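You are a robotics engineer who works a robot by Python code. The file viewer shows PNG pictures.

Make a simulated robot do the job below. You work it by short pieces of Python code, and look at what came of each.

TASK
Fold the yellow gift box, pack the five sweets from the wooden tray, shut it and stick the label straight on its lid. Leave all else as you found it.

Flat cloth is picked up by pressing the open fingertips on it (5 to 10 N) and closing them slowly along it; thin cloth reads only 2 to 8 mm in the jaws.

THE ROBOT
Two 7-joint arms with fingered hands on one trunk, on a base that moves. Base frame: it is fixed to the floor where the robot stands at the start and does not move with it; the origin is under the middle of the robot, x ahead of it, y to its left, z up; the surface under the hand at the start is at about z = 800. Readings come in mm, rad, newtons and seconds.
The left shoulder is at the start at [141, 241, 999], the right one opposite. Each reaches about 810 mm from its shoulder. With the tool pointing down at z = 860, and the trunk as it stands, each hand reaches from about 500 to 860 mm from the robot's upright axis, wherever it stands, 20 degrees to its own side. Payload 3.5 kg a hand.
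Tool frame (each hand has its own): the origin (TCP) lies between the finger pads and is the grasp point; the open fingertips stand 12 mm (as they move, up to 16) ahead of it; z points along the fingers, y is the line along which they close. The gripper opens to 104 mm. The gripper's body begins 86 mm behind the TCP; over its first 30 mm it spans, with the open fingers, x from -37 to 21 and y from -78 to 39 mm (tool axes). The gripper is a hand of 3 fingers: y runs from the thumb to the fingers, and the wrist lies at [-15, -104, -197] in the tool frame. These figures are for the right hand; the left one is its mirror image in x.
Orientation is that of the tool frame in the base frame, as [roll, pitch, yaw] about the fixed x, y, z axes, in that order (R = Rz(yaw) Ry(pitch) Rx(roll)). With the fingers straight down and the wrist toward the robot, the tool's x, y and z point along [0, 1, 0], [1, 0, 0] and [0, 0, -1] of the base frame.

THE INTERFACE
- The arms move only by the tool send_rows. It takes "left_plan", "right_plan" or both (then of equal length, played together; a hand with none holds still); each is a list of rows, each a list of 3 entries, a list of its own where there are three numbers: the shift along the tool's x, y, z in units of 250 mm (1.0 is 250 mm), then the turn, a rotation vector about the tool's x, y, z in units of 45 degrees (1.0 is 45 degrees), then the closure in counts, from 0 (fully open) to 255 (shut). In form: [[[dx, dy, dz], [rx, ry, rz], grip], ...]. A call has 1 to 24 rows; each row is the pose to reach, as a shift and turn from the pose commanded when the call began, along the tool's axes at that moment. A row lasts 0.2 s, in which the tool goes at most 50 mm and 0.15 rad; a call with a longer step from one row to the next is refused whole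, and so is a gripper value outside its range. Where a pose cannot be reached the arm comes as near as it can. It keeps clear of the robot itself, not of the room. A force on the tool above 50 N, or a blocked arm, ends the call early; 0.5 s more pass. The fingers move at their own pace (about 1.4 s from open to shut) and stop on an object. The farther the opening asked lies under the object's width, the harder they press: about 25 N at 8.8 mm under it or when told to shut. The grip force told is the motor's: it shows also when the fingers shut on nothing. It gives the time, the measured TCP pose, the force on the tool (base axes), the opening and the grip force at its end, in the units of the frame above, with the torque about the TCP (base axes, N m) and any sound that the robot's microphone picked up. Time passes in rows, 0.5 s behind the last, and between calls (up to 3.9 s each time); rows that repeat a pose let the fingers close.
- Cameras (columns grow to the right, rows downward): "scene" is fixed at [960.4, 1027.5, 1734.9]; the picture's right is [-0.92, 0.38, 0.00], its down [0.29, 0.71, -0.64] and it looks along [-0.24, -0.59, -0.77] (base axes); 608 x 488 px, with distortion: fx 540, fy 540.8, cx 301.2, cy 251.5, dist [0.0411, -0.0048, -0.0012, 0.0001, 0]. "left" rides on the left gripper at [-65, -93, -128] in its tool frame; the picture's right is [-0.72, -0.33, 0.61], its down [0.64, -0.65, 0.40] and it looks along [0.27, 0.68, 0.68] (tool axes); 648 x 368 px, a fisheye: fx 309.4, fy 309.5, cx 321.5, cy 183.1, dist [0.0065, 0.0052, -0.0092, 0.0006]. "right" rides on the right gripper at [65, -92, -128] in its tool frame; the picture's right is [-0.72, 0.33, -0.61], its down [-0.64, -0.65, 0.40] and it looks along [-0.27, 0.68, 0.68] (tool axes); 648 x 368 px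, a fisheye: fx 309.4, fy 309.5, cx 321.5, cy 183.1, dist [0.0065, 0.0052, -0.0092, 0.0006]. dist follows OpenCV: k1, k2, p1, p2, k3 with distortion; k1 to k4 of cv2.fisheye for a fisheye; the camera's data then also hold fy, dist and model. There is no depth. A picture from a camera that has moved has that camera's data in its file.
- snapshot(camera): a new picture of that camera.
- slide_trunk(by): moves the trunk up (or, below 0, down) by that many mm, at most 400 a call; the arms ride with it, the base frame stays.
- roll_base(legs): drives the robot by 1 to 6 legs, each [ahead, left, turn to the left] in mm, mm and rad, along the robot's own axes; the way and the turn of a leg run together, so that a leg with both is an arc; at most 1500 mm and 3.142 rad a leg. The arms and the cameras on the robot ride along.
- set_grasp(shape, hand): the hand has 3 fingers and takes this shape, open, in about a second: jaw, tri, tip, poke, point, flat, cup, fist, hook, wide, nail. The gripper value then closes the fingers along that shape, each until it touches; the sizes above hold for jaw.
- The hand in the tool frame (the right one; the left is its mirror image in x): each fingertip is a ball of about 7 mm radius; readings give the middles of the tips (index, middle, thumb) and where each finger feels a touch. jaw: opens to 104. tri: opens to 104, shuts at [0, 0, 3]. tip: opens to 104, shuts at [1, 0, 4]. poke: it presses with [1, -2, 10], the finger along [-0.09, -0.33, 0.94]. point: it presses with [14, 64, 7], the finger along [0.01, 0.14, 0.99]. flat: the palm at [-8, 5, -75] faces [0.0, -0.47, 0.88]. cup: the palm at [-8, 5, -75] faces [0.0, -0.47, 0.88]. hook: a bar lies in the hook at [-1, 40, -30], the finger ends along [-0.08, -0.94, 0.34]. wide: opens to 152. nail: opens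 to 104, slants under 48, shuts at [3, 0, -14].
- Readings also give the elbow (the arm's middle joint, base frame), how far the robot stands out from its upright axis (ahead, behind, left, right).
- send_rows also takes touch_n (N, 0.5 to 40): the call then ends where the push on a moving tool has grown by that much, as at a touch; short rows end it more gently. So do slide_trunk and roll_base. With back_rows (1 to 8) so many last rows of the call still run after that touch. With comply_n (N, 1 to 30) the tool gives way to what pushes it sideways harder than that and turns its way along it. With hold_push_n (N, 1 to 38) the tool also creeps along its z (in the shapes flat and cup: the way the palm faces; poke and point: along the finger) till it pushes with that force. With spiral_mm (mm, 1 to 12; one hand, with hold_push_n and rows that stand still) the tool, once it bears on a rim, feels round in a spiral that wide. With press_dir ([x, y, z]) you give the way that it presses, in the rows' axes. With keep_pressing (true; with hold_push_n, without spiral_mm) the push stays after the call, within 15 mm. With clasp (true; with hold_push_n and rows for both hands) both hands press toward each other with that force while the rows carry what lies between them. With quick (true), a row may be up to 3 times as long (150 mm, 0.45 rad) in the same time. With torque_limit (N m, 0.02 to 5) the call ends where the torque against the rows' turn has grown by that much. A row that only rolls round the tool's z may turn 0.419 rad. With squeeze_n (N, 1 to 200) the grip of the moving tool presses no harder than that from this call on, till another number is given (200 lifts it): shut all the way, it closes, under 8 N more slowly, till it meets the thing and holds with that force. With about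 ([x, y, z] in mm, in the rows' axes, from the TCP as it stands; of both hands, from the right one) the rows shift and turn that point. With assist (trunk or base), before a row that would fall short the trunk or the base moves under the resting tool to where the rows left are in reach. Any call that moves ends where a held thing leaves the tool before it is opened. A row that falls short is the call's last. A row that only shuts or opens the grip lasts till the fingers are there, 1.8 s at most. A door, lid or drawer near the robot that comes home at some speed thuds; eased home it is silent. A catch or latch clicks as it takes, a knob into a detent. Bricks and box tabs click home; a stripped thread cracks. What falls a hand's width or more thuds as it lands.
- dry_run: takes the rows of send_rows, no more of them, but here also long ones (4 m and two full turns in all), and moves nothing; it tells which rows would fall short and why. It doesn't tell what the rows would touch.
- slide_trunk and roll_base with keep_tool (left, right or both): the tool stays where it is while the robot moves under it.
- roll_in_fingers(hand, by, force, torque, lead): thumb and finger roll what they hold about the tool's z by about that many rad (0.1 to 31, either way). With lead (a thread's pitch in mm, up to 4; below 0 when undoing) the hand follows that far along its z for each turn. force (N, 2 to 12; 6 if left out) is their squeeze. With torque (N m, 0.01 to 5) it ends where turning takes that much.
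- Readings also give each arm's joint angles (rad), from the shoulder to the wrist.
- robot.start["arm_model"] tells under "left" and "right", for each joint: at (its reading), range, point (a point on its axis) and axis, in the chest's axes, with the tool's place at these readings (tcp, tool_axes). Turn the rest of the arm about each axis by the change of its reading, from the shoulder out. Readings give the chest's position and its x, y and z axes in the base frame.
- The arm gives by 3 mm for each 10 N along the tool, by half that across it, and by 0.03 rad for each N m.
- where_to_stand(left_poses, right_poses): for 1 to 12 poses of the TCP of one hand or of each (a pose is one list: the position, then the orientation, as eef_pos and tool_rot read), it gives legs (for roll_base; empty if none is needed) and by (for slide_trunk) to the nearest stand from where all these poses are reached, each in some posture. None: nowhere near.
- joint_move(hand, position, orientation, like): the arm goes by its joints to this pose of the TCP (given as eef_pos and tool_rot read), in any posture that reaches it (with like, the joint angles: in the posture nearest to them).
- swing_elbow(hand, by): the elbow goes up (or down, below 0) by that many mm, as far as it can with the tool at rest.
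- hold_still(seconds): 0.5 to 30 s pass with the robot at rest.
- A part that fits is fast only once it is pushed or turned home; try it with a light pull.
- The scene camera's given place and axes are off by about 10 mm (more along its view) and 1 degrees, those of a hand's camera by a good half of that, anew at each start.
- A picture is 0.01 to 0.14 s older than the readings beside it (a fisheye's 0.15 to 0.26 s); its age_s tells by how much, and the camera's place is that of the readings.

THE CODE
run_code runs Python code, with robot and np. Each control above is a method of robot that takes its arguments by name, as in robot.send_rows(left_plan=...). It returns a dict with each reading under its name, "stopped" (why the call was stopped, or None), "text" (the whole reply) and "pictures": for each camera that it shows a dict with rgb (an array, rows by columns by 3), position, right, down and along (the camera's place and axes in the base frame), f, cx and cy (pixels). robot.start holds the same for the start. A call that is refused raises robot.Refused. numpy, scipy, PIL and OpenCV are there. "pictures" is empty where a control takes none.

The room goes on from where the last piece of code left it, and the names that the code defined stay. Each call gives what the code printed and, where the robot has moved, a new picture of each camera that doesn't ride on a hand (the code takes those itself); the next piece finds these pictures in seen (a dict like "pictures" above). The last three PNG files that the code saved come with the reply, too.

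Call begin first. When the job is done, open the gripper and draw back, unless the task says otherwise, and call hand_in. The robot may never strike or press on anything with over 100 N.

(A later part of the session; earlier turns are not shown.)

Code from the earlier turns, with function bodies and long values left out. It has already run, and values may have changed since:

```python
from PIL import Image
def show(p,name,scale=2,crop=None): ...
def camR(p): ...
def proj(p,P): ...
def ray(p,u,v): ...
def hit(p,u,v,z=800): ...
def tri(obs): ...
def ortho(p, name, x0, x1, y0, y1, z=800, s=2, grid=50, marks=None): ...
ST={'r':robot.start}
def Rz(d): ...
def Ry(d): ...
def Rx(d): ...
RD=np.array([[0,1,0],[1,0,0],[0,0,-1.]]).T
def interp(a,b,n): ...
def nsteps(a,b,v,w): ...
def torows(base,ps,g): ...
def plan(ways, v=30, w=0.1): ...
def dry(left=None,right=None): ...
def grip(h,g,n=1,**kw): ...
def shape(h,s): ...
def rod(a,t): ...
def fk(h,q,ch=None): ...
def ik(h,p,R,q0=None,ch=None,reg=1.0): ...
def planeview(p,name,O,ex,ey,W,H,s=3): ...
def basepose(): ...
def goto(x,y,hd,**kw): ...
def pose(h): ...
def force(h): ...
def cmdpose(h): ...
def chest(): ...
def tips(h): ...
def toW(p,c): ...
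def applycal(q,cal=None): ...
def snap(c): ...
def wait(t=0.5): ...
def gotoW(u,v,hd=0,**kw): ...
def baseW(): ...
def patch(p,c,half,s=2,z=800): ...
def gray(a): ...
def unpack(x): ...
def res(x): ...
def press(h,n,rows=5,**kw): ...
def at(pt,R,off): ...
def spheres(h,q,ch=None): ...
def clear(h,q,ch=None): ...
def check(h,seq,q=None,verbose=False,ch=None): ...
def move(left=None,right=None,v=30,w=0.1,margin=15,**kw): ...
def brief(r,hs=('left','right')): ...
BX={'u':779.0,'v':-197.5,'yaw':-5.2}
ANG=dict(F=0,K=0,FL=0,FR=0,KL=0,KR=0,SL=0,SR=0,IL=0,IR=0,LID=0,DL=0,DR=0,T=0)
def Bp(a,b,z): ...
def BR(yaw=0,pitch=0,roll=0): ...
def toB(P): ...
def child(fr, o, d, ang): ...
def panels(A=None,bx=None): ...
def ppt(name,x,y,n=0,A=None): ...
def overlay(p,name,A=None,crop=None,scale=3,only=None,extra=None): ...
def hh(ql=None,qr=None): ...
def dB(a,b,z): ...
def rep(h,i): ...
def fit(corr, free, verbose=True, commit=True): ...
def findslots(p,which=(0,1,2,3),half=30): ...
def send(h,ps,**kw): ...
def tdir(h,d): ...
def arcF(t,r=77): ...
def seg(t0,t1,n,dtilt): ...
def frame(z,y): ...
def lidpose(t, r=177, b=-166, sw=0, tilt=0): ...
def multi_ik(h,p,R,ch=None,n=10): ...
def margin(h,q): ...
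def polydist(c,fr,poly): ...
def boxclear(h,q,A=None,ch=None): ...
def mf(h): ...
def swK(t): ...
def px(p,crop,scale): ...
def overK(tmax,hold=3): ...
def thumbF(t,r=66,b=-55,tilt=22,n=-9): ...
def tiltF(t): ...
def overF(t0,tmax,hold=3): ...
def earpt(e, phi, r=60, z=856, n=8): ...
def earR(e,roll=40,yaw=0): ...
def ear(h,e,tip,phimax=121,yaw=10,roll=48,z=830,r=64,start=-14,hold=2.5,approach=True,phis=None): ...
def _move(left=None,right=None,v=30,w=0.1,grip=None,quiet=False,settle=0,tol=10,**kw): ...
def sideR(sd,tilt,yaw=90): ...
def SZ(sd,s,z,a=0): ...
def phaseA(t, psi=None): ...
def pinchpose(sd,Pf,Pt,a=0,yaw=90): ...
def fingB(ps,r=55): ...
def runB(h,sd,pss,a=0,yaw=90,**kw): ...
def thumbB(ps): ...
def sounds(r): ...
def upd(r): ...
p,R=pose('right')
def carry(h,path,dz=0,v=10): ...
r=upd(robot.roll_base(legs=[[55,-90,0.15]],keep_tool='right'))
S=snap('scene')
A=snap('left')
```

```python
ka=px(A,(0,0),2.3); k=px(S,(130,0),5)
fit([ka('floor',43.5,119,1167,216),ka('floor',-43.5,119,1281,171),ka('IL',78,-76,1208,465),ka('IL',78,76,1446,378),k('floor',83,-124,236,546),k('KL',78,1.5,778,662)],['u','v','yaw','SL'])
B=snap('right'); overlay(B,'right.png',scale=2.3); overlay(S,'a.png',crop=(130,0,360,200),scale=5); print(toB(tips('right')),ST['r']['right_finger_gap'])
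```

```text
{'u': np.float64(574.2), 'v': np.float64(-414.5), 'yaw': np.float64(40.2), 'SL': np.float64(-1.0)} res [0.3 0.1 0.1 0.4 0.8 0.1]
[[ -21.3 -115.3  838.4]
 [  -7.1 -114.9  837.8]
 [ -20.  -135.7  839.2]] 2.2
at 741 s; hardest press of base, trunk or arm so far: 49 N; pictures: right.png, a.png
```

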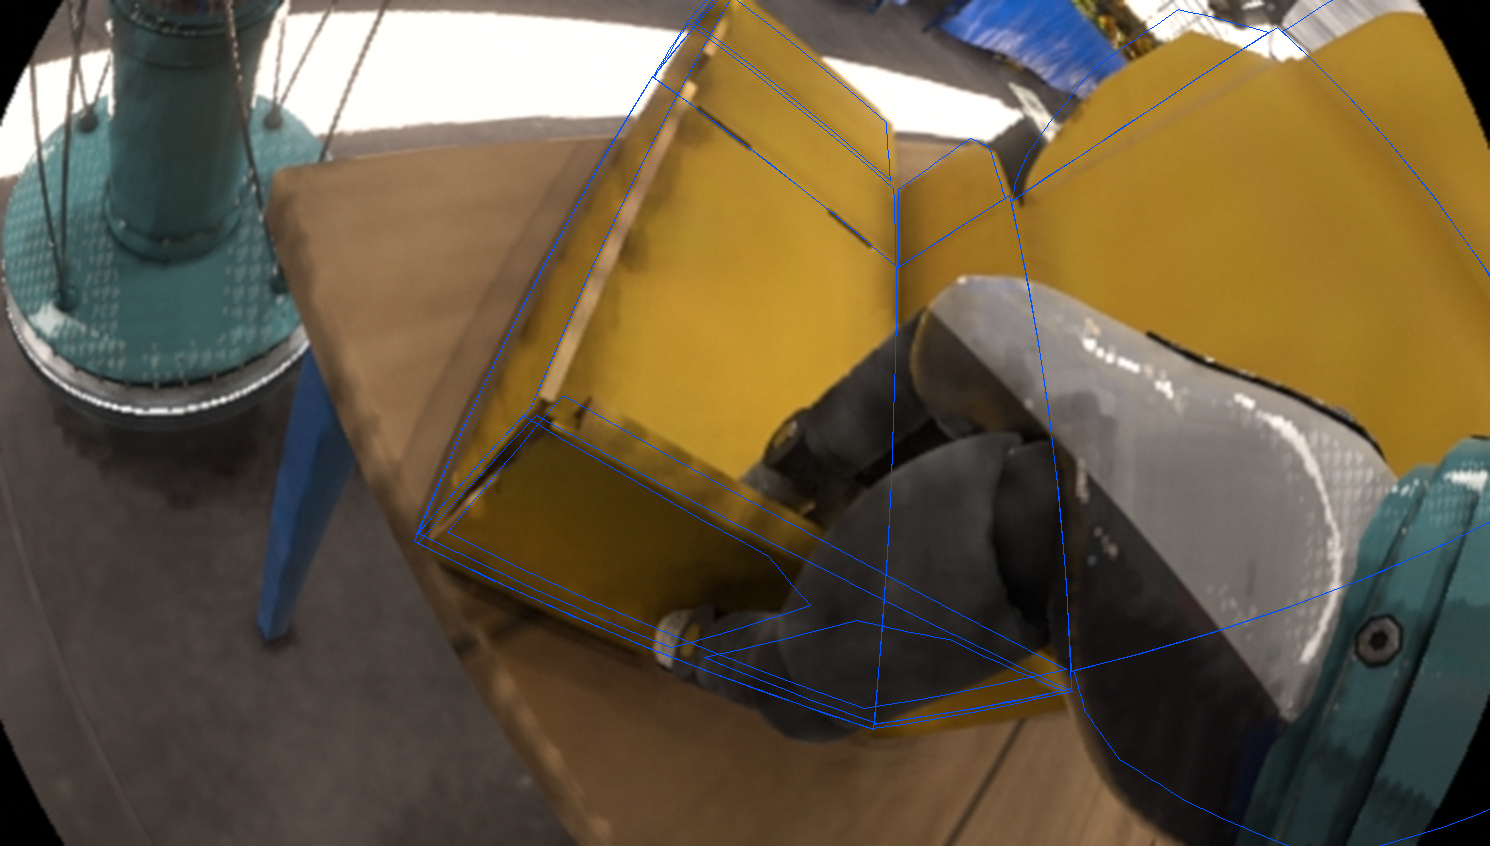

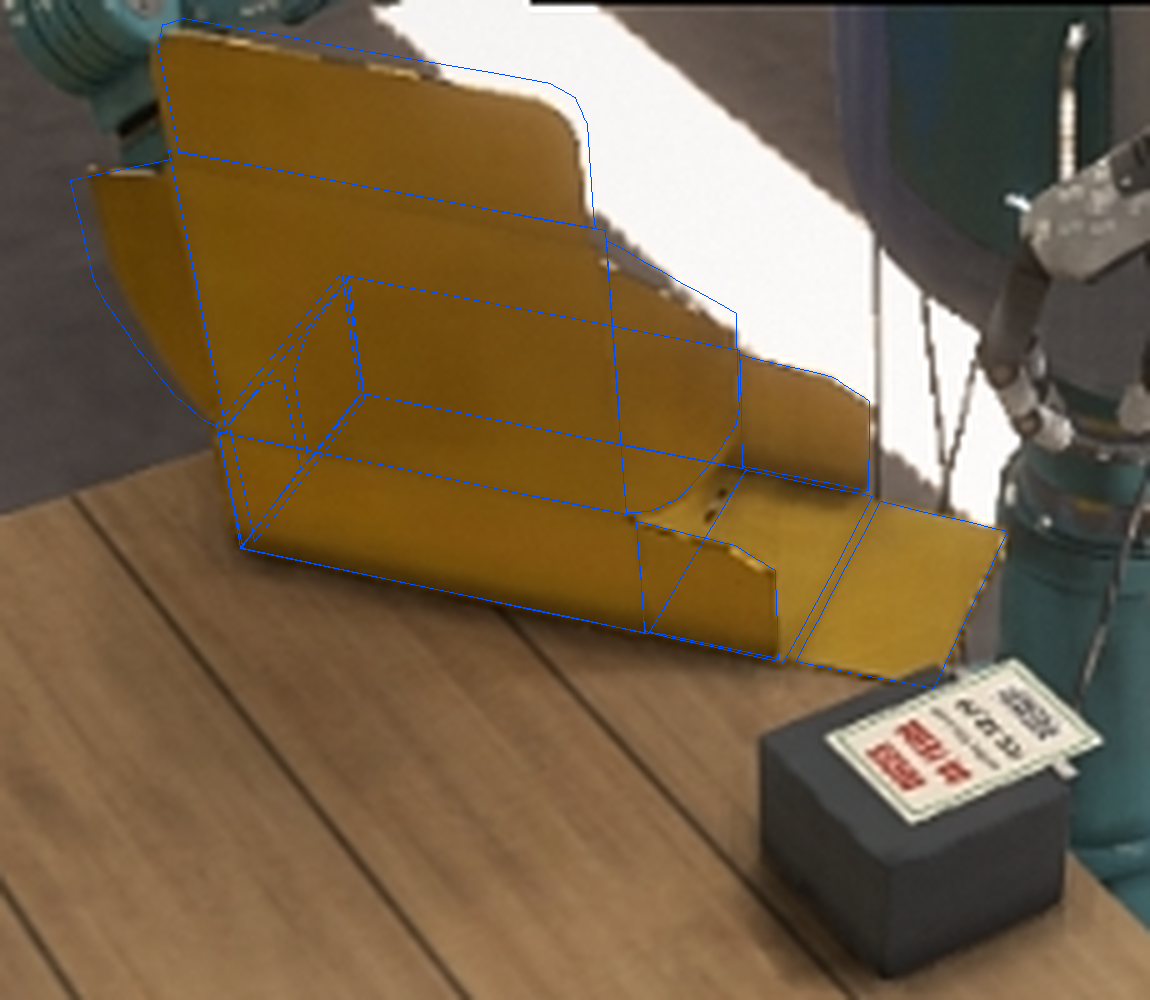

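```python
ANG.update(F=91,K=87,LID=0,DR=14,SL=0)
grip('right',150,n=2); p,R=cmdpose('right'); move(right=(p+[0,0,65],R),v=20,quiet=True); grip('right',200,squeeze_n=200)
Rr=BR(50)
move(right=[(Bp(5,-50,900),Rr),(Bp(5,-50,830),Rr)],v=20,quiet=True)
r=move(right=(Bp(5,-50,800),Rr),v=3,touch_n=3,quiet=True); r=press('right',25,8,keep_pressing=True); brief(r,['right'])
shape('left','poke'); wait(); tl=np.array(ST['r']['left_fingertips'][0])
A=snap('left'); fit(findslots(A,(0,1))+findslots(snap('right'),(0,1),half=25),['u','v','yaw'],commit=False)
for e,yaw,roll in(('FL',10,48),('FL',30,48),('KL',5,50),('KL',20,50)):
    q=None
    for phi in(-14,45,90,122):
        P,R=at(earpt(e,phi,64,830),earR(e,roll,yaw),tl)
        if q is None: w,er,q=check('left',plan({'left':[(P+dB(0,45,60),R),(P,R)]})['left']); print(w,er)
        q,e1,_=ik('left',P,R,q); print(e,yaw,phi,round(e1),round(margin('left',q),2),np.round(q,1),boxclear('left',q,{e:phi}),hh(ql=q)[0].round(),clear('left',q))
```

```text
t=751.4 stopped=None
 r p=[ 610.  -448.6  814.3] z=[0.0, -0.0, -1.0] y=[-0.0, 1.0, -0.0] F=[-0.3 -6.1 24.3] gap=24.5 gf=6.3 elb=[ 436. -744.  946.]
  right_mean force: [-0.29, -3.5, 21.18]
  right_still pressing with: 25
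  right_touch: [[9.6, 14.7, 10.8], None, [4.1, -22.0, 10.7]]
{'u': np.float64(576.7), 'v': np.float64(-409.7), 'yaw': np.float64(40.1)} res [1.2 1.1 0.5 1.1]
(np.float64(120.53334143969963), 'palm/disp') 56.48243141513719
FL 10 -14 40 0.01 [ 1.4  1.  -2.4  2.5 -0.8 -1.3  3. ] (26, 'palm/IL') 280.0 (np.float64(121.14026486552126), 'palm/table')
FL 10 45 20 0.01 [ 1.8  1.  -2.5  2.5 -0.4 -1.   3. ] (47, 'palm/FL') 251.0 (np.float64(88.45296259067474), 'palm/table')
FL 10 90 0 0.03 [ 1.9  0.9 -2.4  2.5 -0.2 -1.1  3. ] (60, 'palm/FL') 208.0 (np.float64(81.97711706416051), 'palm/table')
FL 10 122 0 0.01 [ 1.8  0.7 -2.3  2.4 -0.1 -1.2  3. ] (35, 'palm/F') 175.0 (np.float64(73.70740946189531), 'palm/table')
(np.float64(113.73306289867818), 'palm/table') 29.66211934082575
FL 30 -14 18 0.01 [ 1.7  1.3 -2.4  2.5 -0.5 -0.5  2.7] (40, 'palm/FL') 269.0 (np.float64(113.73645423185718), 'palm/table')
FL 30 45 0 0.06 [ 1.9  1.3 -2.4  2.5 -0.3 -0.5  2.6] (56, 'palm/FL') 253.0 (np.float64(96.38925331113529), 'palm/table')
FL 30 90 0 0.18 [ 1.9  1.1 -2.3  2.3 -0.2 -0.5  2.7] (64, 'palm/FL') 208.0 (np.float64(72.61125491524065), 'palm/table')
FL 30 122 0 0.22 [ 1.9  0.9 -2.3  2.3 -0.2 -0.6  2.7] (53, 'palm/FL') 174.0 (np.float64(67.47828498304888), 'palm/table')
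(np.float64(41.97310940176749), 'palm/disp') 0.02422252176075343
KL 5 -14 0 0.3 [ 0.9  1.3 -1.2  2.2  0.1 -0.6  2.3] (47, 'palm/KL') 261.0 (np.float64(41.9734368207169), 'palm/disp')
KL 5 45 0 0.11 [ 0.8  1.2 -1.2  2.4 -0.  -0.9  2.4] (52, 'palm/KL') 250.0 (np.float64(72.77084705790057), 'palm/table')
KL 5 90 0 0.11 [ 0.9  1.  -1.2  2.4 -0.  -1.   2.3] (44, 'palm/FL') 207.0 (np.float64(69.26874659125716), 'palm/table')
KL 5 122 0 0.19 [ 0.9  0.9 -1.2  2.3  0.  -1.1  2.3] (34, 'wrist/FL') 172.0 (np.float64(63.1790807103678), 'palm/table')
(np.float64(18.435854124931055), 'palm/disp') 0.03406300595143773
KL 20 -14 0 0.46 [ 0.8  1.3 -1.   2.1  0.8 -0.3  1.5] (47, 'palm/KL') 280.0 (np.float64(18.4433487979745), 'palm/disp')
KL 20 45 0 0.24 [ 0.6  1.3 -0.9  2.3  0.4 -0.5  1.9] (55, 'palm/KL') 257.0 (np.float64(67.50897094002855), 'palm/table')
KL 20 90 0 0.21 [ 0.6  1.1 -0.9  2.3  0.3 -0.7  1.9] (58, 'palm/DL') 212.0 (np.float64(65.13856476060548), 'palm/table')
KL 20 122 0 0.28 [ 0.7  1.  -0.9  2.2  0.4 -0.8  1.8] (38, 'palm/DL') 177.0 (np.float64(62.69922290625334), 'palm/table')
at 754 s; hardest press of base, trunk or arm so far: 49 N; pictures: scene
```

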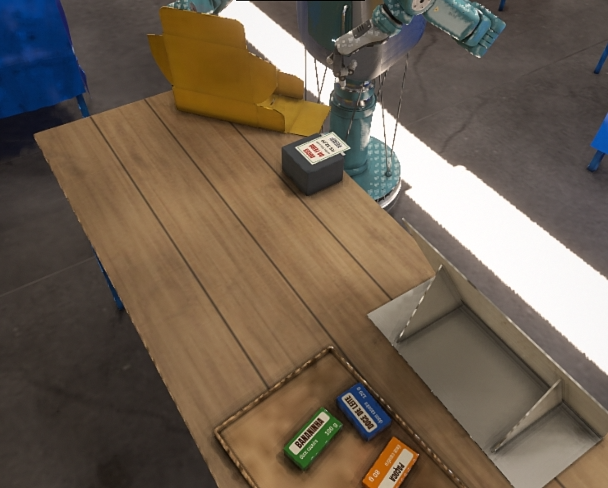

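```python
p,R=cmdpose('right'); move(right=[(p+[0,0,80],R),(p+dB(-70,-20,130),BR(30))],v=20,quiet=True)
r=upd(robot.roll_base(legs=[[-120,-60,0]])); print(baseW())
gotoW(-5,-675,27); print(baseW(),toB(pose('left')[0]),toB(pose('right')[0]))
wait(); A=snap('left'); B=snap('right'); overlay(A,'left.png',scale=2); overlay(B,'right.png',scale=2)
```

```text
[ -69.1 -590.5    9.2]
[113.9, -666.1, 0.644] None
[  -5.9 -675.7   26.7] [ -18.4  480.2 1059.6] [-123.5  -28.6  932.9]
at 761 s; hardest press of base, trunk or arm so far: 49 N; pictures: scene, left.png, right.png
```

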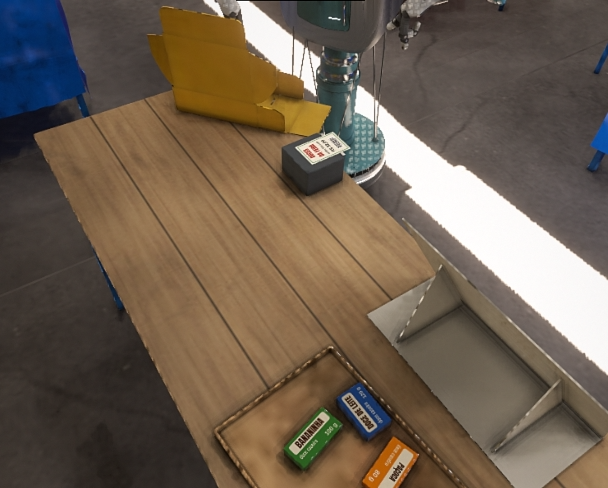

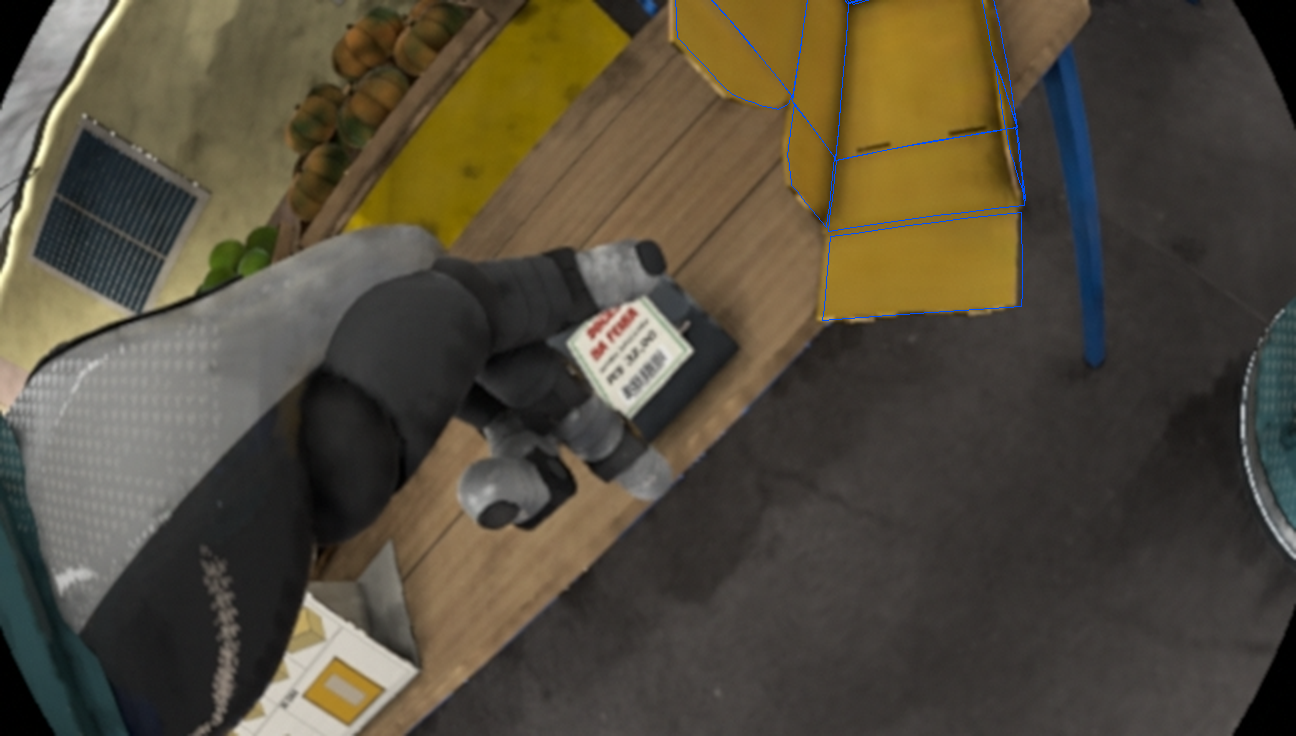

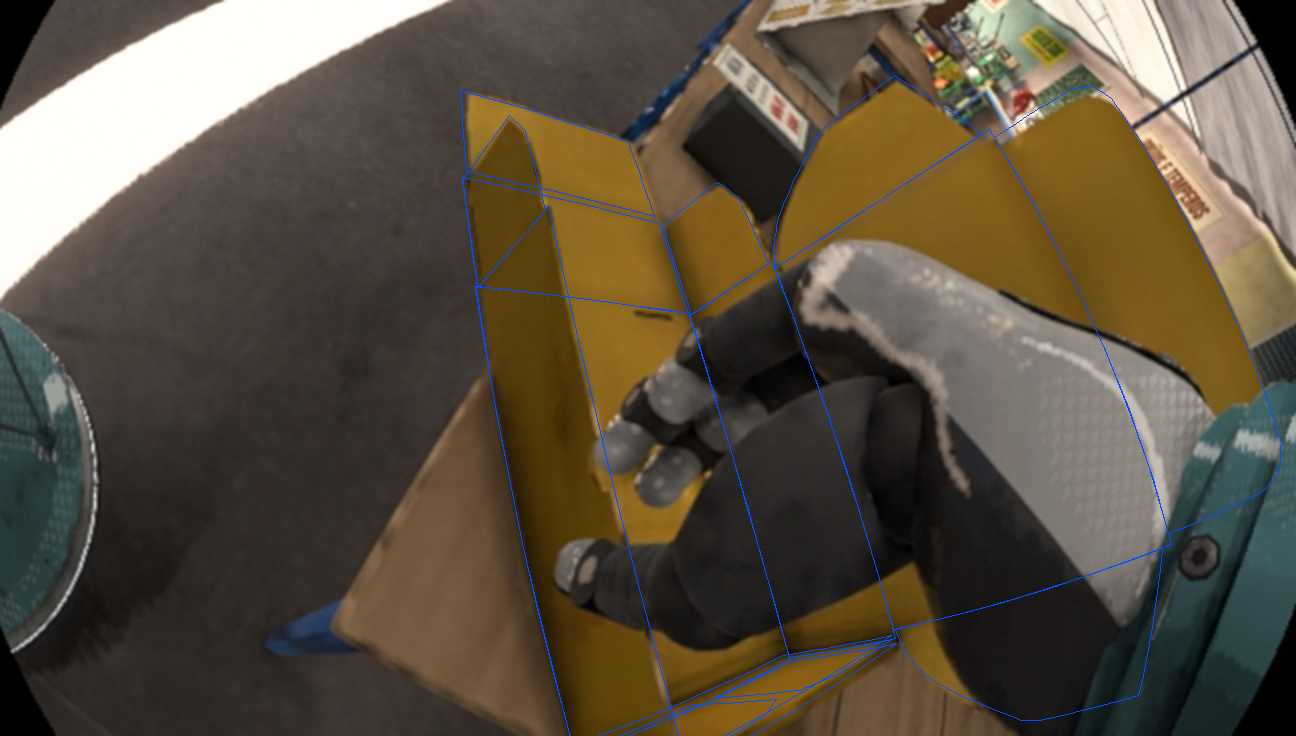

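```python
print(ST['r']['left_fingertips'])
shape('left','jaw'); wait(1); shape('left','poke'); wait(1); print(ST['r']['left_fingertips']); tl=np.array(ST['r']['left_fingertips'][0])
Rr=BR(50)
move(right=[(Bp(5,-50,930),Rr),(Bp(5,-50,830),Rr)],v=20,quiet=True)
r=move(right=(Bp(5,-50,800),Rr),v=3,touch_n=3,quiet=True); r=press('right',25,8,keep_pressing=True); brief(r,['right'])
A=snap('left'); fit(findslots(A,(0,1))+findslots(snap('right'),(0,1),half=25),['u','v','yaw'],commit=False)
for e,yaw,roll in(('FL',10,48),('FL',25,48),('KL',5,50)):
    q=None
    for phi in(-14,45,90,122):
        P,R=at(earpt(e,phi,64,830),earR(e,roll,yaw),tl)
        if q is None: w,er,q=check('left',plan({'left':[(P+dB(0,45,60),R),(P,R)]})['left']); print(w,er)
        q,e1,_=ik('left',P,R,q); print(e,yaw,phi,round(e1),round(margin('left',q),2),np.round(q,1),boxclear('left',q,{e:phi}),hh(ql=q)[0].round(),clear('left',q))
```

```text
[[0.0, 13.0, 6.0], [9.4, -4.1, -47.2], [-36.4, 39.3, -29.7]]
[[-2.2, -0.1, 2.5], [9.6, -3.8, -47.2], [-6.0, -3.2, -40.8]]
t=772.5 stopped=None
 r p=[ 610.5 -449.1  814.9] z=[0.01, -0.01, -1.0] y=[-0.01, 1.0, -0.01] F=[-0.6 -3.8 25.7] gap=21.1 gf=0.1 elb=[ 446. -762.  970.]
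  right_mean force: [0.04, -2.72, 20.38]
  right_still pressing with: 25
  right_touch: [[10.5, 19.5, 12.0], None, [3.5, -23.2, 12.6]]
{'u': np.float64(577.6), 'v': np.float64(-411.6), 'yaw': np.float64(40.0)} res [0.5 0.2 0.4 0.2]
(np.float64(139.92706609653163), 'palm/table') 0.014836076177889186
FL 10 -14 0 0.34 [ 0.8  1.1 -1.   2.2  0.6 -0.6  1.5] (38, 'palm/FL') 272.0 (np.float64(139.92736755270104), 'palm/table')
FL 10 45 0 0.58 [ 0.9  1.  -1.   1.9  0.9 -0.6  1.3] (51, 'palm/FL') 249.0 (np.float64(98.24529553542195), 'palm/table')
FL 10 90 0 0.71 [ 1.   0.8 -1.1  1.8  0.9 -0.6  1.3] (56, 'palm/FL') 204.0 (np.float64(71.5289583322369), 'palm/table')
FL 10 122 0 0.73 [ 1.   0.7 -1.   1.8  0.8 -0.7  1.4] (39, 'palm/FL') 169.0 (np.float64(64.91357185580046), 'palm/table')
(np.float64(126.26016804172073), 'palm/table') 0.007677449575346544
FL 25 -14 0 0.51 [ 1.   1.1 -1.2  2.   1.4 -0.5  0.8] (37, 'palm/FL') 265.0 (np.float64(126.2614697771647), 'palm/table')
FL 25 45 0 0.78 [ 1.1  0.9 -1.1  1.7  1.6 -0.6  0.5] (47, 'palm/FL') 246.0 (np.float64(87.29297239728531), 'palm/table')
FL 25 90 0 0.92 [ 1.1  0.8 -1.1  1.6  1.5 -0.6  0.6] (57, 'palm/FL') 202.0 (np.float64(65.43083955060638), 'palm/table')
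FL 25 122 0 0.93 [ 1.2  0.7 -1.2  1.6  1.4 -0.6  0.7] (49, 'palm/FL') 167.0 (np.float64(61.60456238235372), 'palm/table')
(np.float64(32.7245027036561), 'palm/disp') 0.0036929532669371778
KL 5 -14 0 1.09 [ 1.2  0.7 -1.   1.3  1.4 -0.5  0.7] (39, 'palm/KL') 259.0 (np.float64(32.72473661992311), 'palm/disp')
KL 5 45 0 0.92 [ 1.   0.8 -0.9  1.6  1.1 -0.6  1.1] (47, 'palm/KL') 250.0 (np.float64(63.67798635945073), 'palm/table')
KL 5 90 0 0.83 [ 0.9  0.7 -0.9  1.7  0.8 -0.6  1.2] (52, 'palm/FL') 205.0 (np.float64(61.08420944941935), 'palm/table')
KL 5 122 0 0.9 [ 1.   0.6 -0.9  1.6  0.8 -0.7  1.3] (37, 'wrist/FL') 171.0 (np.float64(58.196618649442826), 'palm/table')
at 773 s; hardest press of base, trunk or arm so far: 49 N; pictures: scene
```

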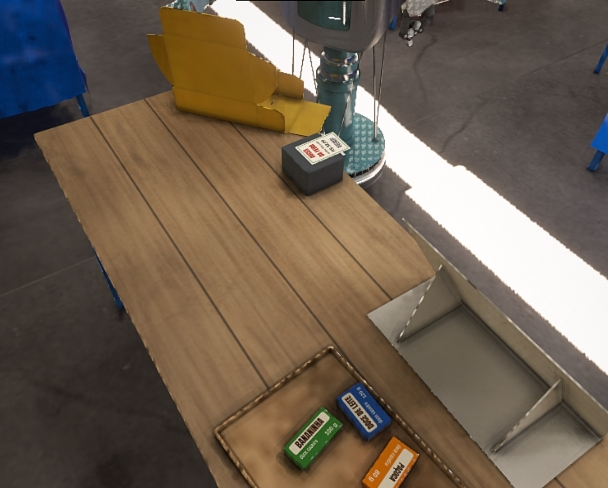

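```python
BX.update(u=576.5,v=-412.5,yaw=40.1)
o=ear('left','FL',tl,phimax=120,yaw=18)
ANG.update(FL=90)
a=overlay(o[1],None,scale=1.6,only=['F','FL','floor','KL','K'])
p,R=cmdpose('left'); move(left=(p+dB(0,85,40),R),quiet=True)
o=ear('left','KL',tl,phimax=123,yaw=5,roll=50)
ANG.update(KL=90)
b=overlay(o[1],None,scale=1.6,only=['F','FL','floor','KL','K']); Image.fromarray(np.vstack([a,b])).save('a.png')
```

```text
20 None tip [-70.  184.4 831.5] F [ 0.  -0.5  0.4] touch0 [-52.5 193.9 850.7]
50 None tip [-41.3 171.9 833.3] F [-0.9  0.4  0. ] touch0 [-34.2 167.4 835.9]
85 None tip [-15.7 136.6 827.8] F [-0.2 -0.1  0.8] touch0 [-16.1 127.6 823.5]
120 None tip [-31.4  98.  834.3] F [-0.4  1.4  0. ] touch0 [-32.3  89.6 829.2]
20 None tip [ 71.  186.2 826.6] F [ 0.8 -0.  -0.3] touch0 [ 65.  183.8 827.2]
50 None tip [ 40.8 169.8 831.2] F [ 0.4 -0.5  0.1] touch0 [ 35.7 166.  831. ]
85 None tip [ 21.2 135.6 829.3] F [ 0.1  1.1 -1. ] touch0 [ 24.6 126.1 826.5]
123 None tip [ 24.9  93.  830.3] F [0.  0.9 0.6] touch0 [ 27.4  84.7 827.4] touch2 [ -5.6 115.7 852.3]
at 813 s; hardest press of base, trunk or arm so far: 49 N; pictures: scene, a.png
```

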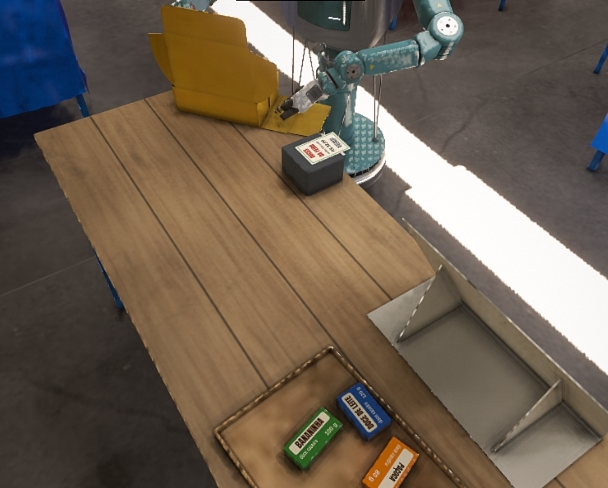

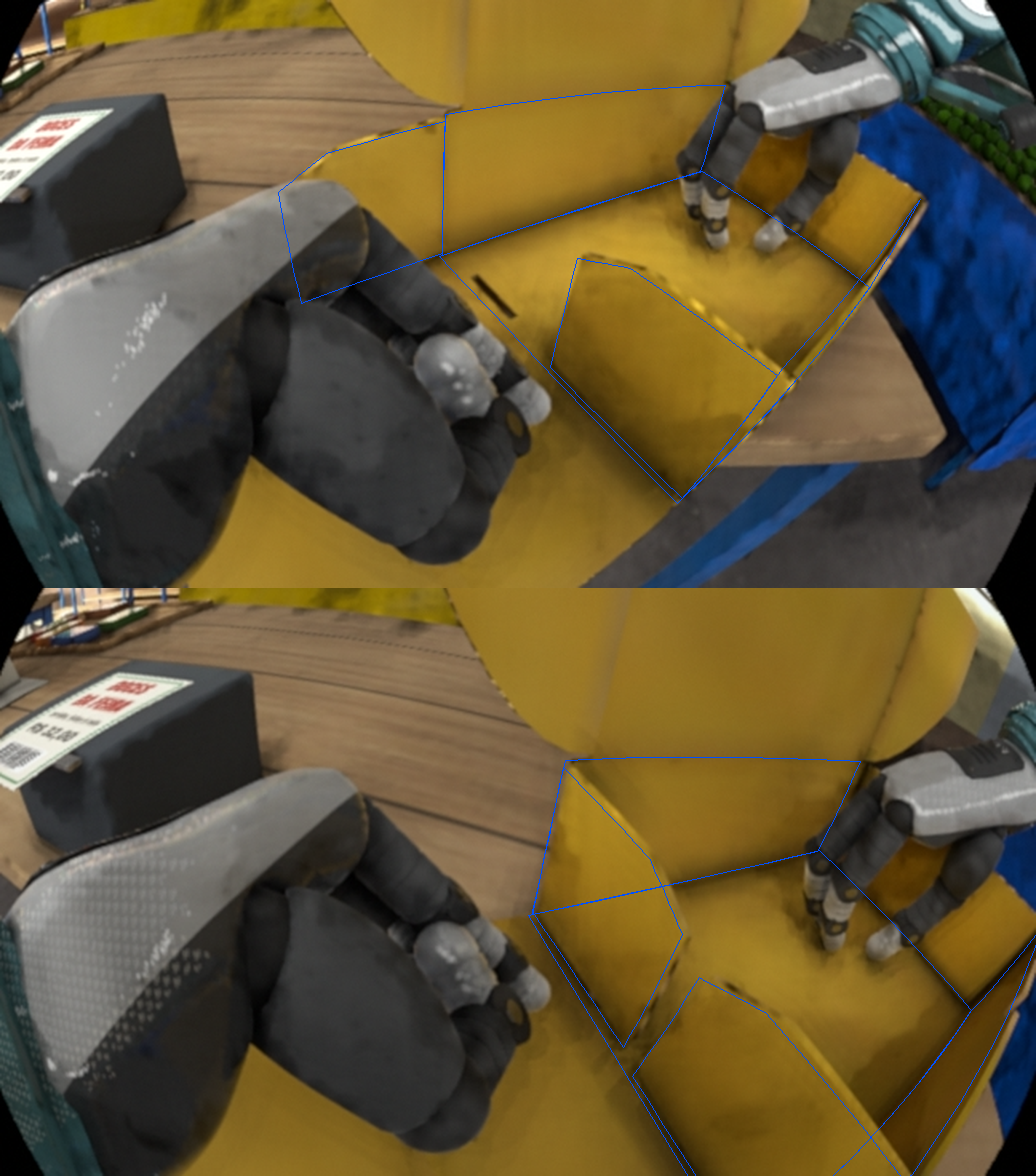

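```python
ANG.update(F=89,K=88,KL=92,FL=90)
p,R=cmdpose('left'); move(left=[(p+dB(-30,60,60),R),at(SZ(1,200,930,-30),sideR(1,20,70),[0,0,0])],v=25,quiet=True)
shape('left','jaw'); wait(.5); shape('left','nail'); grip('left',125); thl=np.array(ST['r']['left_fingertips'][2]); print(ST['r']['left_fingertips'])
aa=-20; yw=78
move(left=[at(SZ(1,192,860,aa),sideR(1,26,yw),thl),at(SZ(1,192,783,aa),sideR(1,26,yw),thl)],v=25,quiet=True)
move(left=at(SZ(1,150,785,aa),sideR(1,26,yw),thl),v=8,quiet=True); rep('left',2)
tp=0
for t in (10,25,40,58,75,88):
    move(left=[at(SZ(1,*phaseA(x),aa),sideR(1,25,yw),thl) for x in np.linspace(tp,t,3)[1:]],v=8,quiet=True); tp=t; print(t,end=' '); rep('left',2)
    if np.linalg.norm(force('left'))>6 or not ST['r'].get('left_touch'): raise RuntimeError('check')
for ps,tl_ in((10,23),(25,21),(42,18)):
    move(left=at(SZ(1,*phaseA(0,ps),aa),sideR(1,tl_,yw),thl),v=5,quiet=True); print(ps,end=' '); rep('left',2)
    if np.linalg.norm(force('left'))>8: break
wait(); print(hh()); overlay(snap('left'),'left.png',scale=2.2,A={'SL':90,'IL':ps+5},only=['SL','IL','FL','KL','F','K']); overlay(snap('right'),'right.png',scale=2.2,A={'SL':90,'IL':ps+5},only=['SL','IL','FL','KL','F','K'])
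```

```text
[[-0.2, 33.8, -10.6], [9.1, -3.5, -46.6], [0.9, -34.1, -11.8]]
tip [-19.9 274.7 786.2] F [ 0.   0.  -0.3]
10 tip [-21.9 268.8 817.8] F [-0.1  0.2 -0.6] touch2 [-28.3 284.1 828.1]
25 tip [-21.6 260.9 852.2] F [-1.1  0.4 -1.5] touch2 [-21.5 256.4 858.1]
40 tip [-21.1 241.7 887.8] F [ 0.2  0.9 -1.7] touch2 [-21.6 238.2 892.3]
58 tip [-22.8 208.4 918.5] F [ 0.8  1.2 -0.3] touch2 [-21.4 203.  921.7]
75 tip [-23.  169.8 939.3] F [ 0.2  0.4 -0.8] touch2 [-24.2 162.  940.8]
88 tip [-19.3 140.  945.8] F [0.  0.9 0.8] touch2 [-23.4 131.7 939.8]
10 tip [-23.6 117.4 943.7] F [-0.2  0.1  0.5] touch2 [-28.  109.9 937.4]
25 tip [-21.2 102.4 941.7] F [0.  1.6 0.8] touch2 [-27.   96.4 935.7]
42 tip [-21.9  86.5 933.8] F [0.5 0.8 1.2] touch2 [-23.7  80.4 927.2]
(np.float64(122.65677062166517), 'palm/palm')
at 839 s; hardest press of base, trunk or arm so far: 49 N; pictures: scene, left.png, right.png
```

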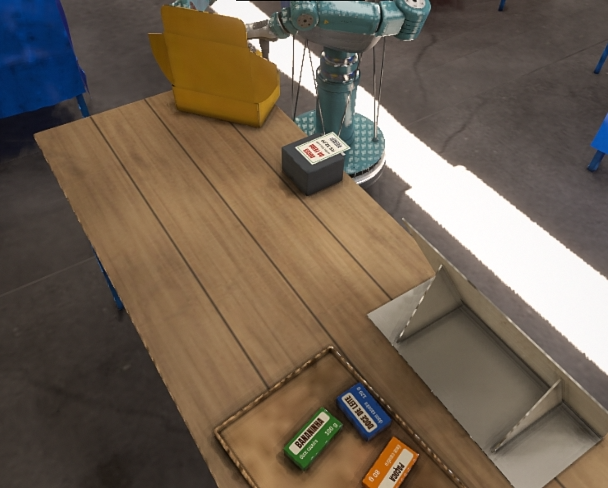

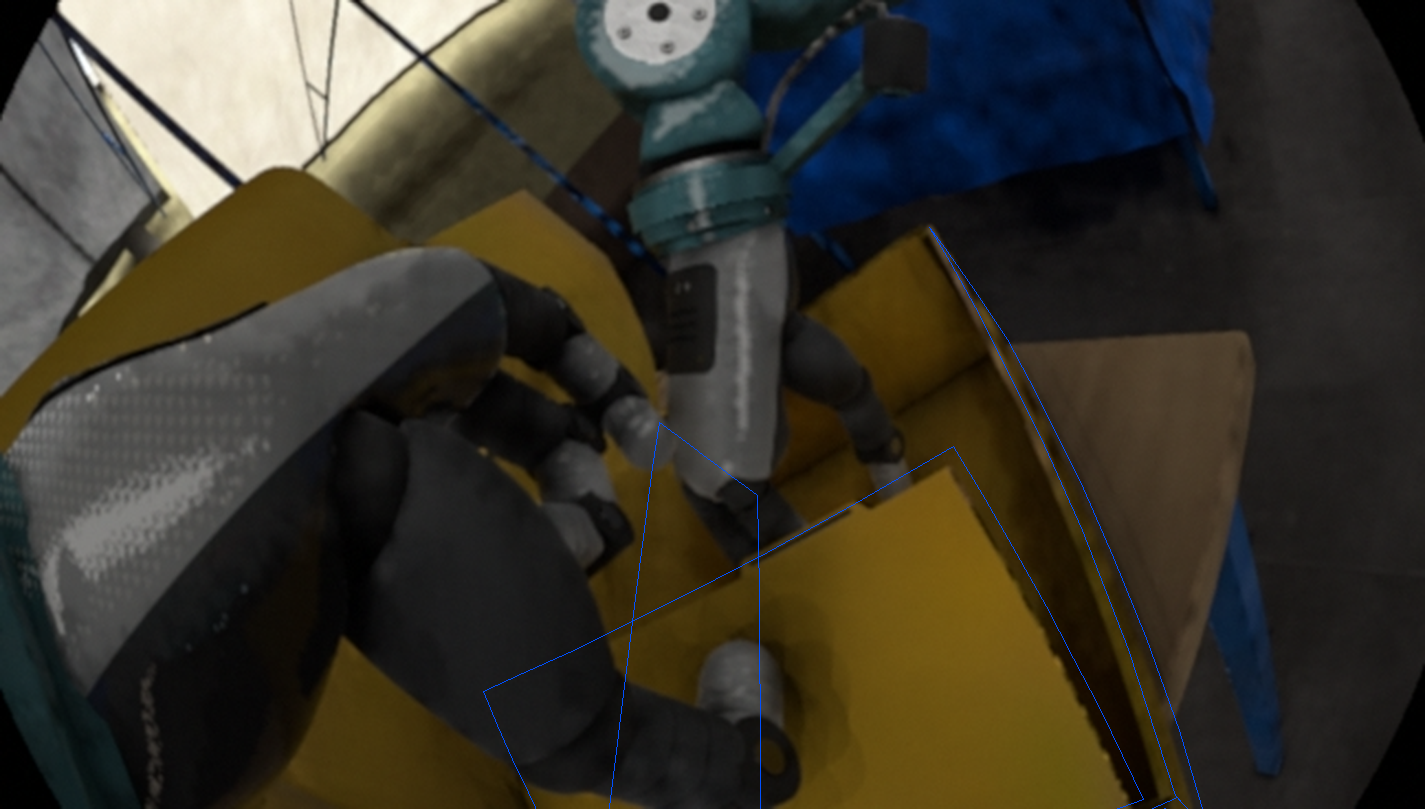

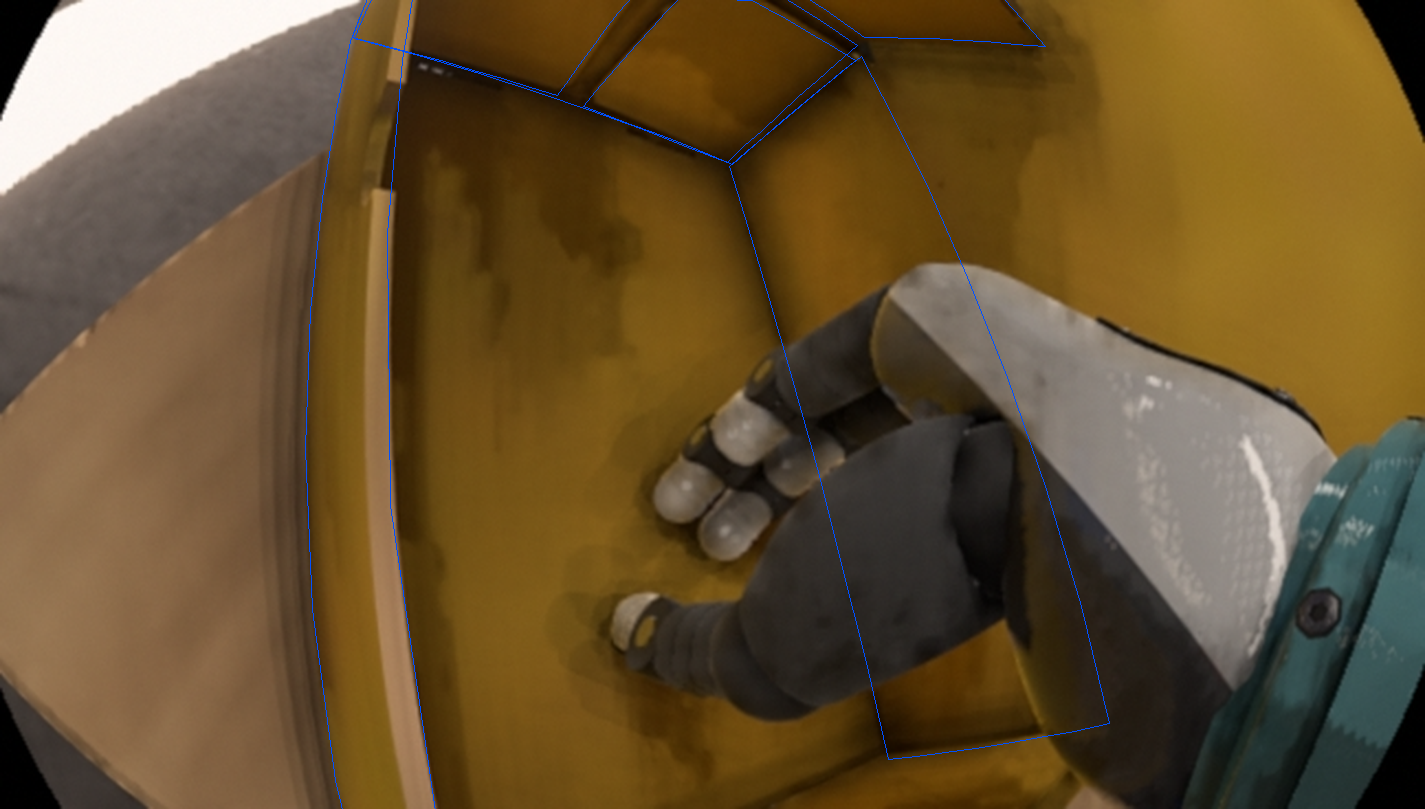

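```python
import inspect
print(ANG,BX,thl,aa,yw)
for h in ['left','right']:
    print(h,pose(h)[0].round(1),force(h).round(1),[toB(t).round(1) for t in tips(h)])
ps_=snap('scene'); pl=snap('left'); pr=snap('right')
from PIL import Image
Image.fromarray(ps_['rgb']).resize((1216,976)).save('s.png')
Image.fromarray(pl['rgb']).resize((1296,736)).save('l.png')
Image.fromarray(pr['rgb']).resize((1296,736)).save('r.png')
```

```text
{'F': 89, 'K': 88, 'FL': 90, 'FR': 90, 'KL': 92, 'KR': 90, 'SL': 0, 'SR': 90, 'IL': 0, 'IR': 180, 'LID': 0, 'DL': 0, 'DR': 14, 'T': 0} {'u': 576.5, 'v': -412.5, 'yaw': 40.1} [  0.9 -34.1 -11.8] -20 78
left [ 534.  -381.9  933.4] [-0.9  0.7  1.8] [array([ -6.8,  22.6, 954. ]), array([ -7.7,  70.1, 976.6]), array([-21.8,  86.1, 933.6])]
right [ 610.5 -447.2  814.7] [ 0.4  0.3 25.2] [array([ 10.3, -31.1, 810.8]), array([ 24.2, -41.5, 811.5]), array([ -8.3, -62.1, 811.4])]
at 839 s; hardest press of base, trunk or arm so far: 49 N; pictures: s.png, l.png, r.png
```

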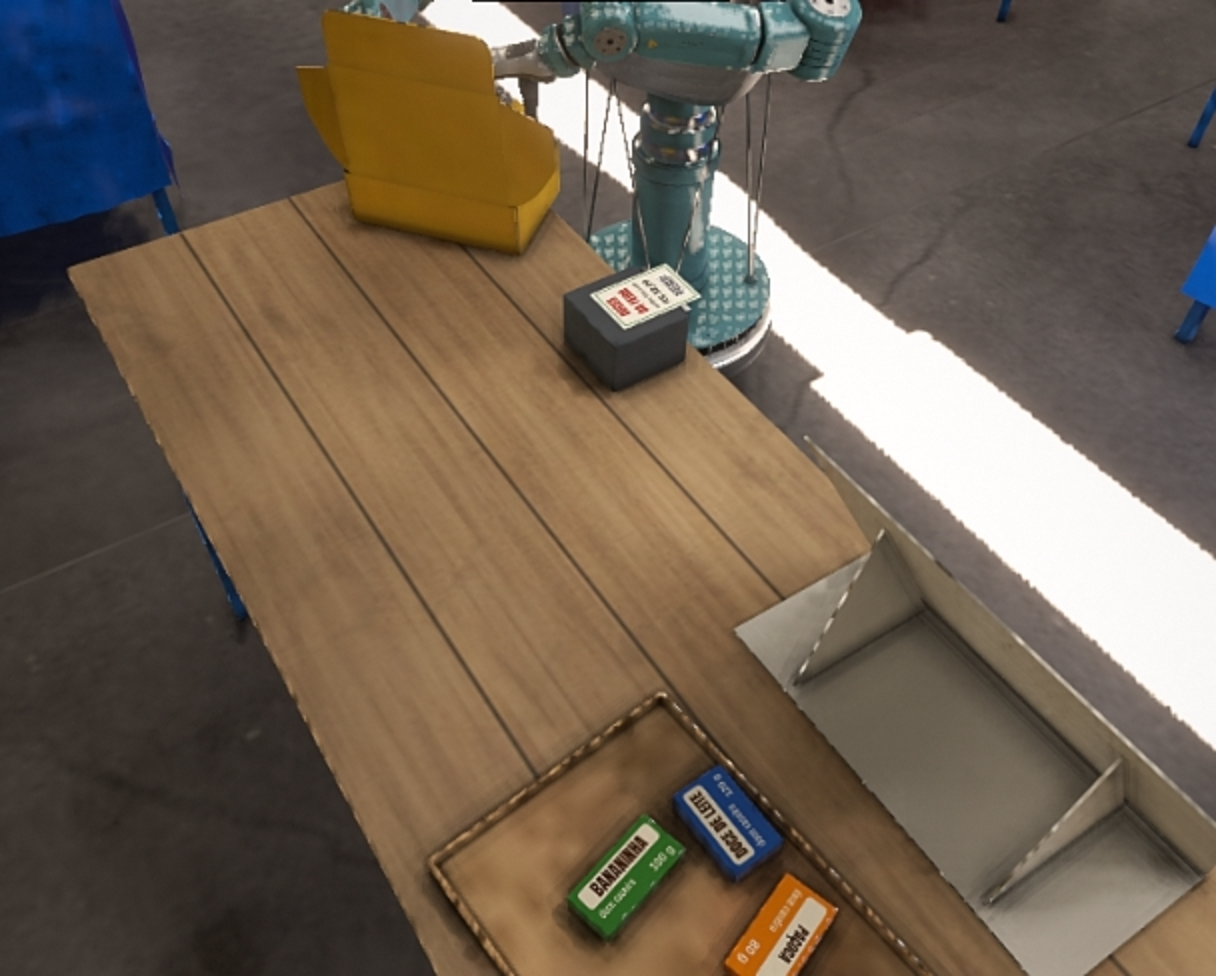

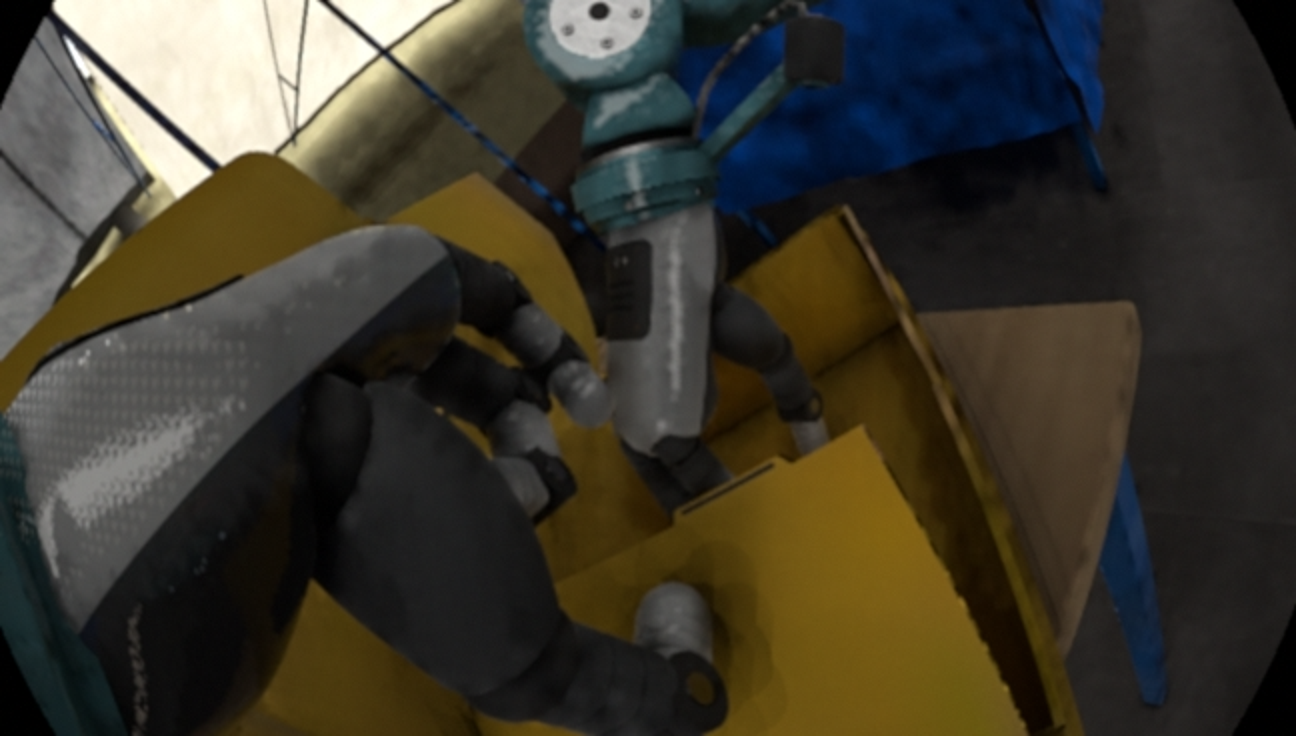

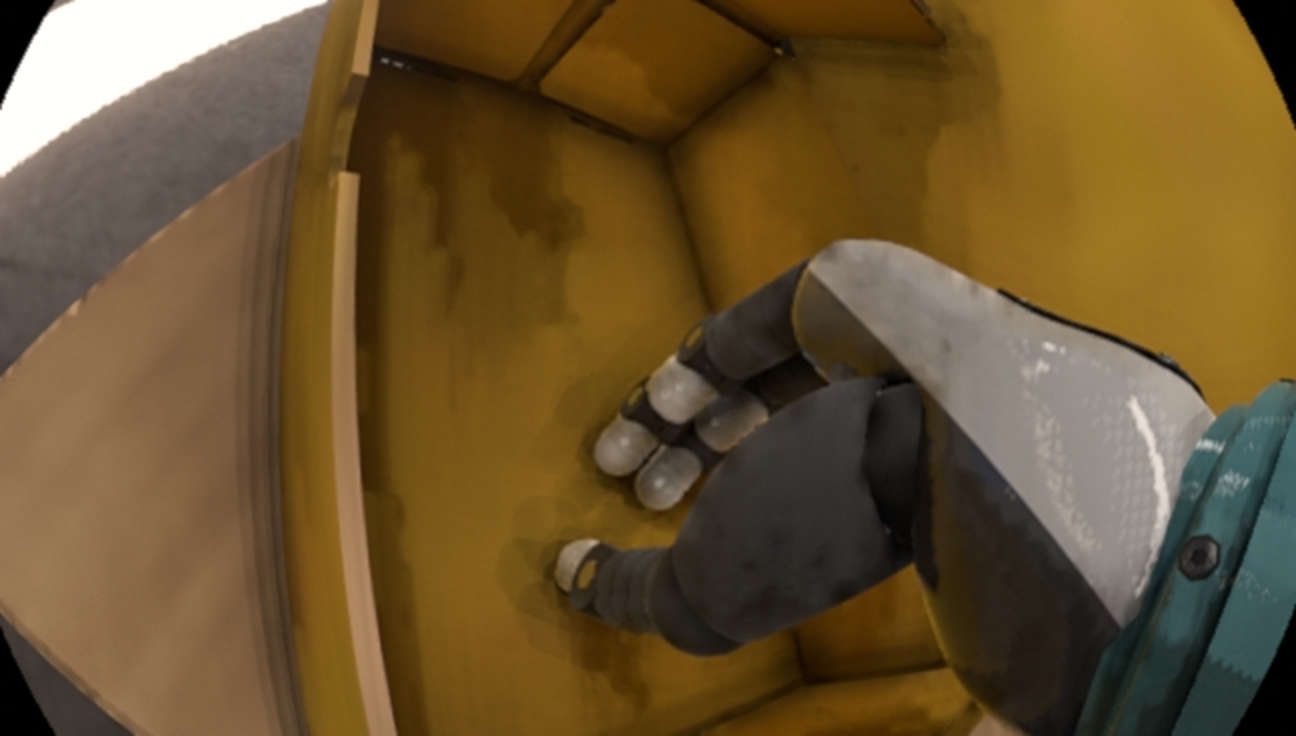

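```python
p0,R0=pose('left'); tl=[R0.T@(t-p0) for t in tips('left')]
print(np.round(tl,1))
for ps,ti in [(42,18),(60,13),(80,7),(96,0),(96,7),(96,13),(96,18)]:
    P,R=at(SZ(1,*phaseA(0,ps),aa),sideR(1,ti,yw),thl)
    print(ps,ti,phaseA(0,ps),[toB(P+R@t).round(0) for t in tl], 'knuckle',toB(P+R@np.array([0,30,-70])).round(0),'wrist',toB(P+R@np.array([15,-104,-197])).round(0))
p1,R1=pose('right')
for q in [(0,30,-70),(-28,40,-60),(24,40,-60),(-28,39,-100),(24,39,-100),(24,-30,-130),(-15,-104,-197)]:
    print(q,toB(p1+R1@np.array(q)).round(0))
```

```text
[[ -0.2  33.8 -10.6]
 [  9.1  -3.5 -46.6]
 [ -1.3 -34.6 -11.5]]
42 18 (np.float64(-38.54093899043006), np.float64(933.4280240304694)) [array([ -8.,  22., 953.]), array([ -8.,  69., 976.]), array([-22.,  85., 933.])] knuckle [ -12.   43. 1009.] wrist [ -32.  209. 1088.]
60 13 (np.float64(-52.693575034635195), np.float64(919.9282032302755)) [array([ -7.,   6., 934.]), array([ -7.,  52., 961.]), array([-22.,  71., 920.])] knuckle [-11.  23. 991.] wrist [ -29.  182. 1085.]
80 7 (np.float64(-62.668895265421455), np.float64(900.6446490394474)) [array([ -7.,  -5., 908.]), array([ -7.,  37., 939.]), array([-22.,  61., 900.])] knuckle [ -9.   6. 966.] wrist [ -25.  154. 1076.]
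96 0 (np.float64(-65.49658521897418), np.float64(883.4754104403518)) [array([ -7.,  -8., 882.]), array([ -6.,  30., 918.]), array([-22.,  59., 883.])] knuckle [ -8.  -4. 942.] wrist [ -21.  130. 1069.]
96 7 (np.float64(-65.49658521897418), np.float64(883.4754104403518)) [array([ -7.,  -8., 891.]), array([ -7.,  35., 922.]), array([-22.,  58., 883.])] knuckle [ -9.   3. 949.] wrist [ -25.  151. 1059.]
96 13 (np.float64(-65.49658521897418), np.float64(883.4754104403518)) [array([ -7.,  -7., 898.]), array([ -7.,  39., 924.]), array([-22.,  58., 883.])] knuckle [-11.  10. 955.] wrist [ -29.  169. 1048.]
96 18 (np.float64(-65.49658521897418), np.float64(883.4754104403518)) [array([ -8.,  -5., 903.]), array([ -8.,  42., 926.]), array([-22.,  58., 883.])] knuckle [-12.  16. 959.] wrist [ -32.  182. 1038.]
(0, 30, -70) [ 22. -25. 885.]
(-28, 40, -60) [ 50. -36. 875.]
(24, 40, -60) [ 10.  -2. 875.]
(-28, 39, -100) [ 49. -36. 915.]
(24, 39, -100) [  9.  -3. 915.]
(24, -30, -130) [-35. -56. 944.]
(-15, -104, -197) [ -53. -138. 1011.]
at 839 s; hardest press of base, trunk or arm so far: 49 N; pictures: none, as the robot has not moved
```

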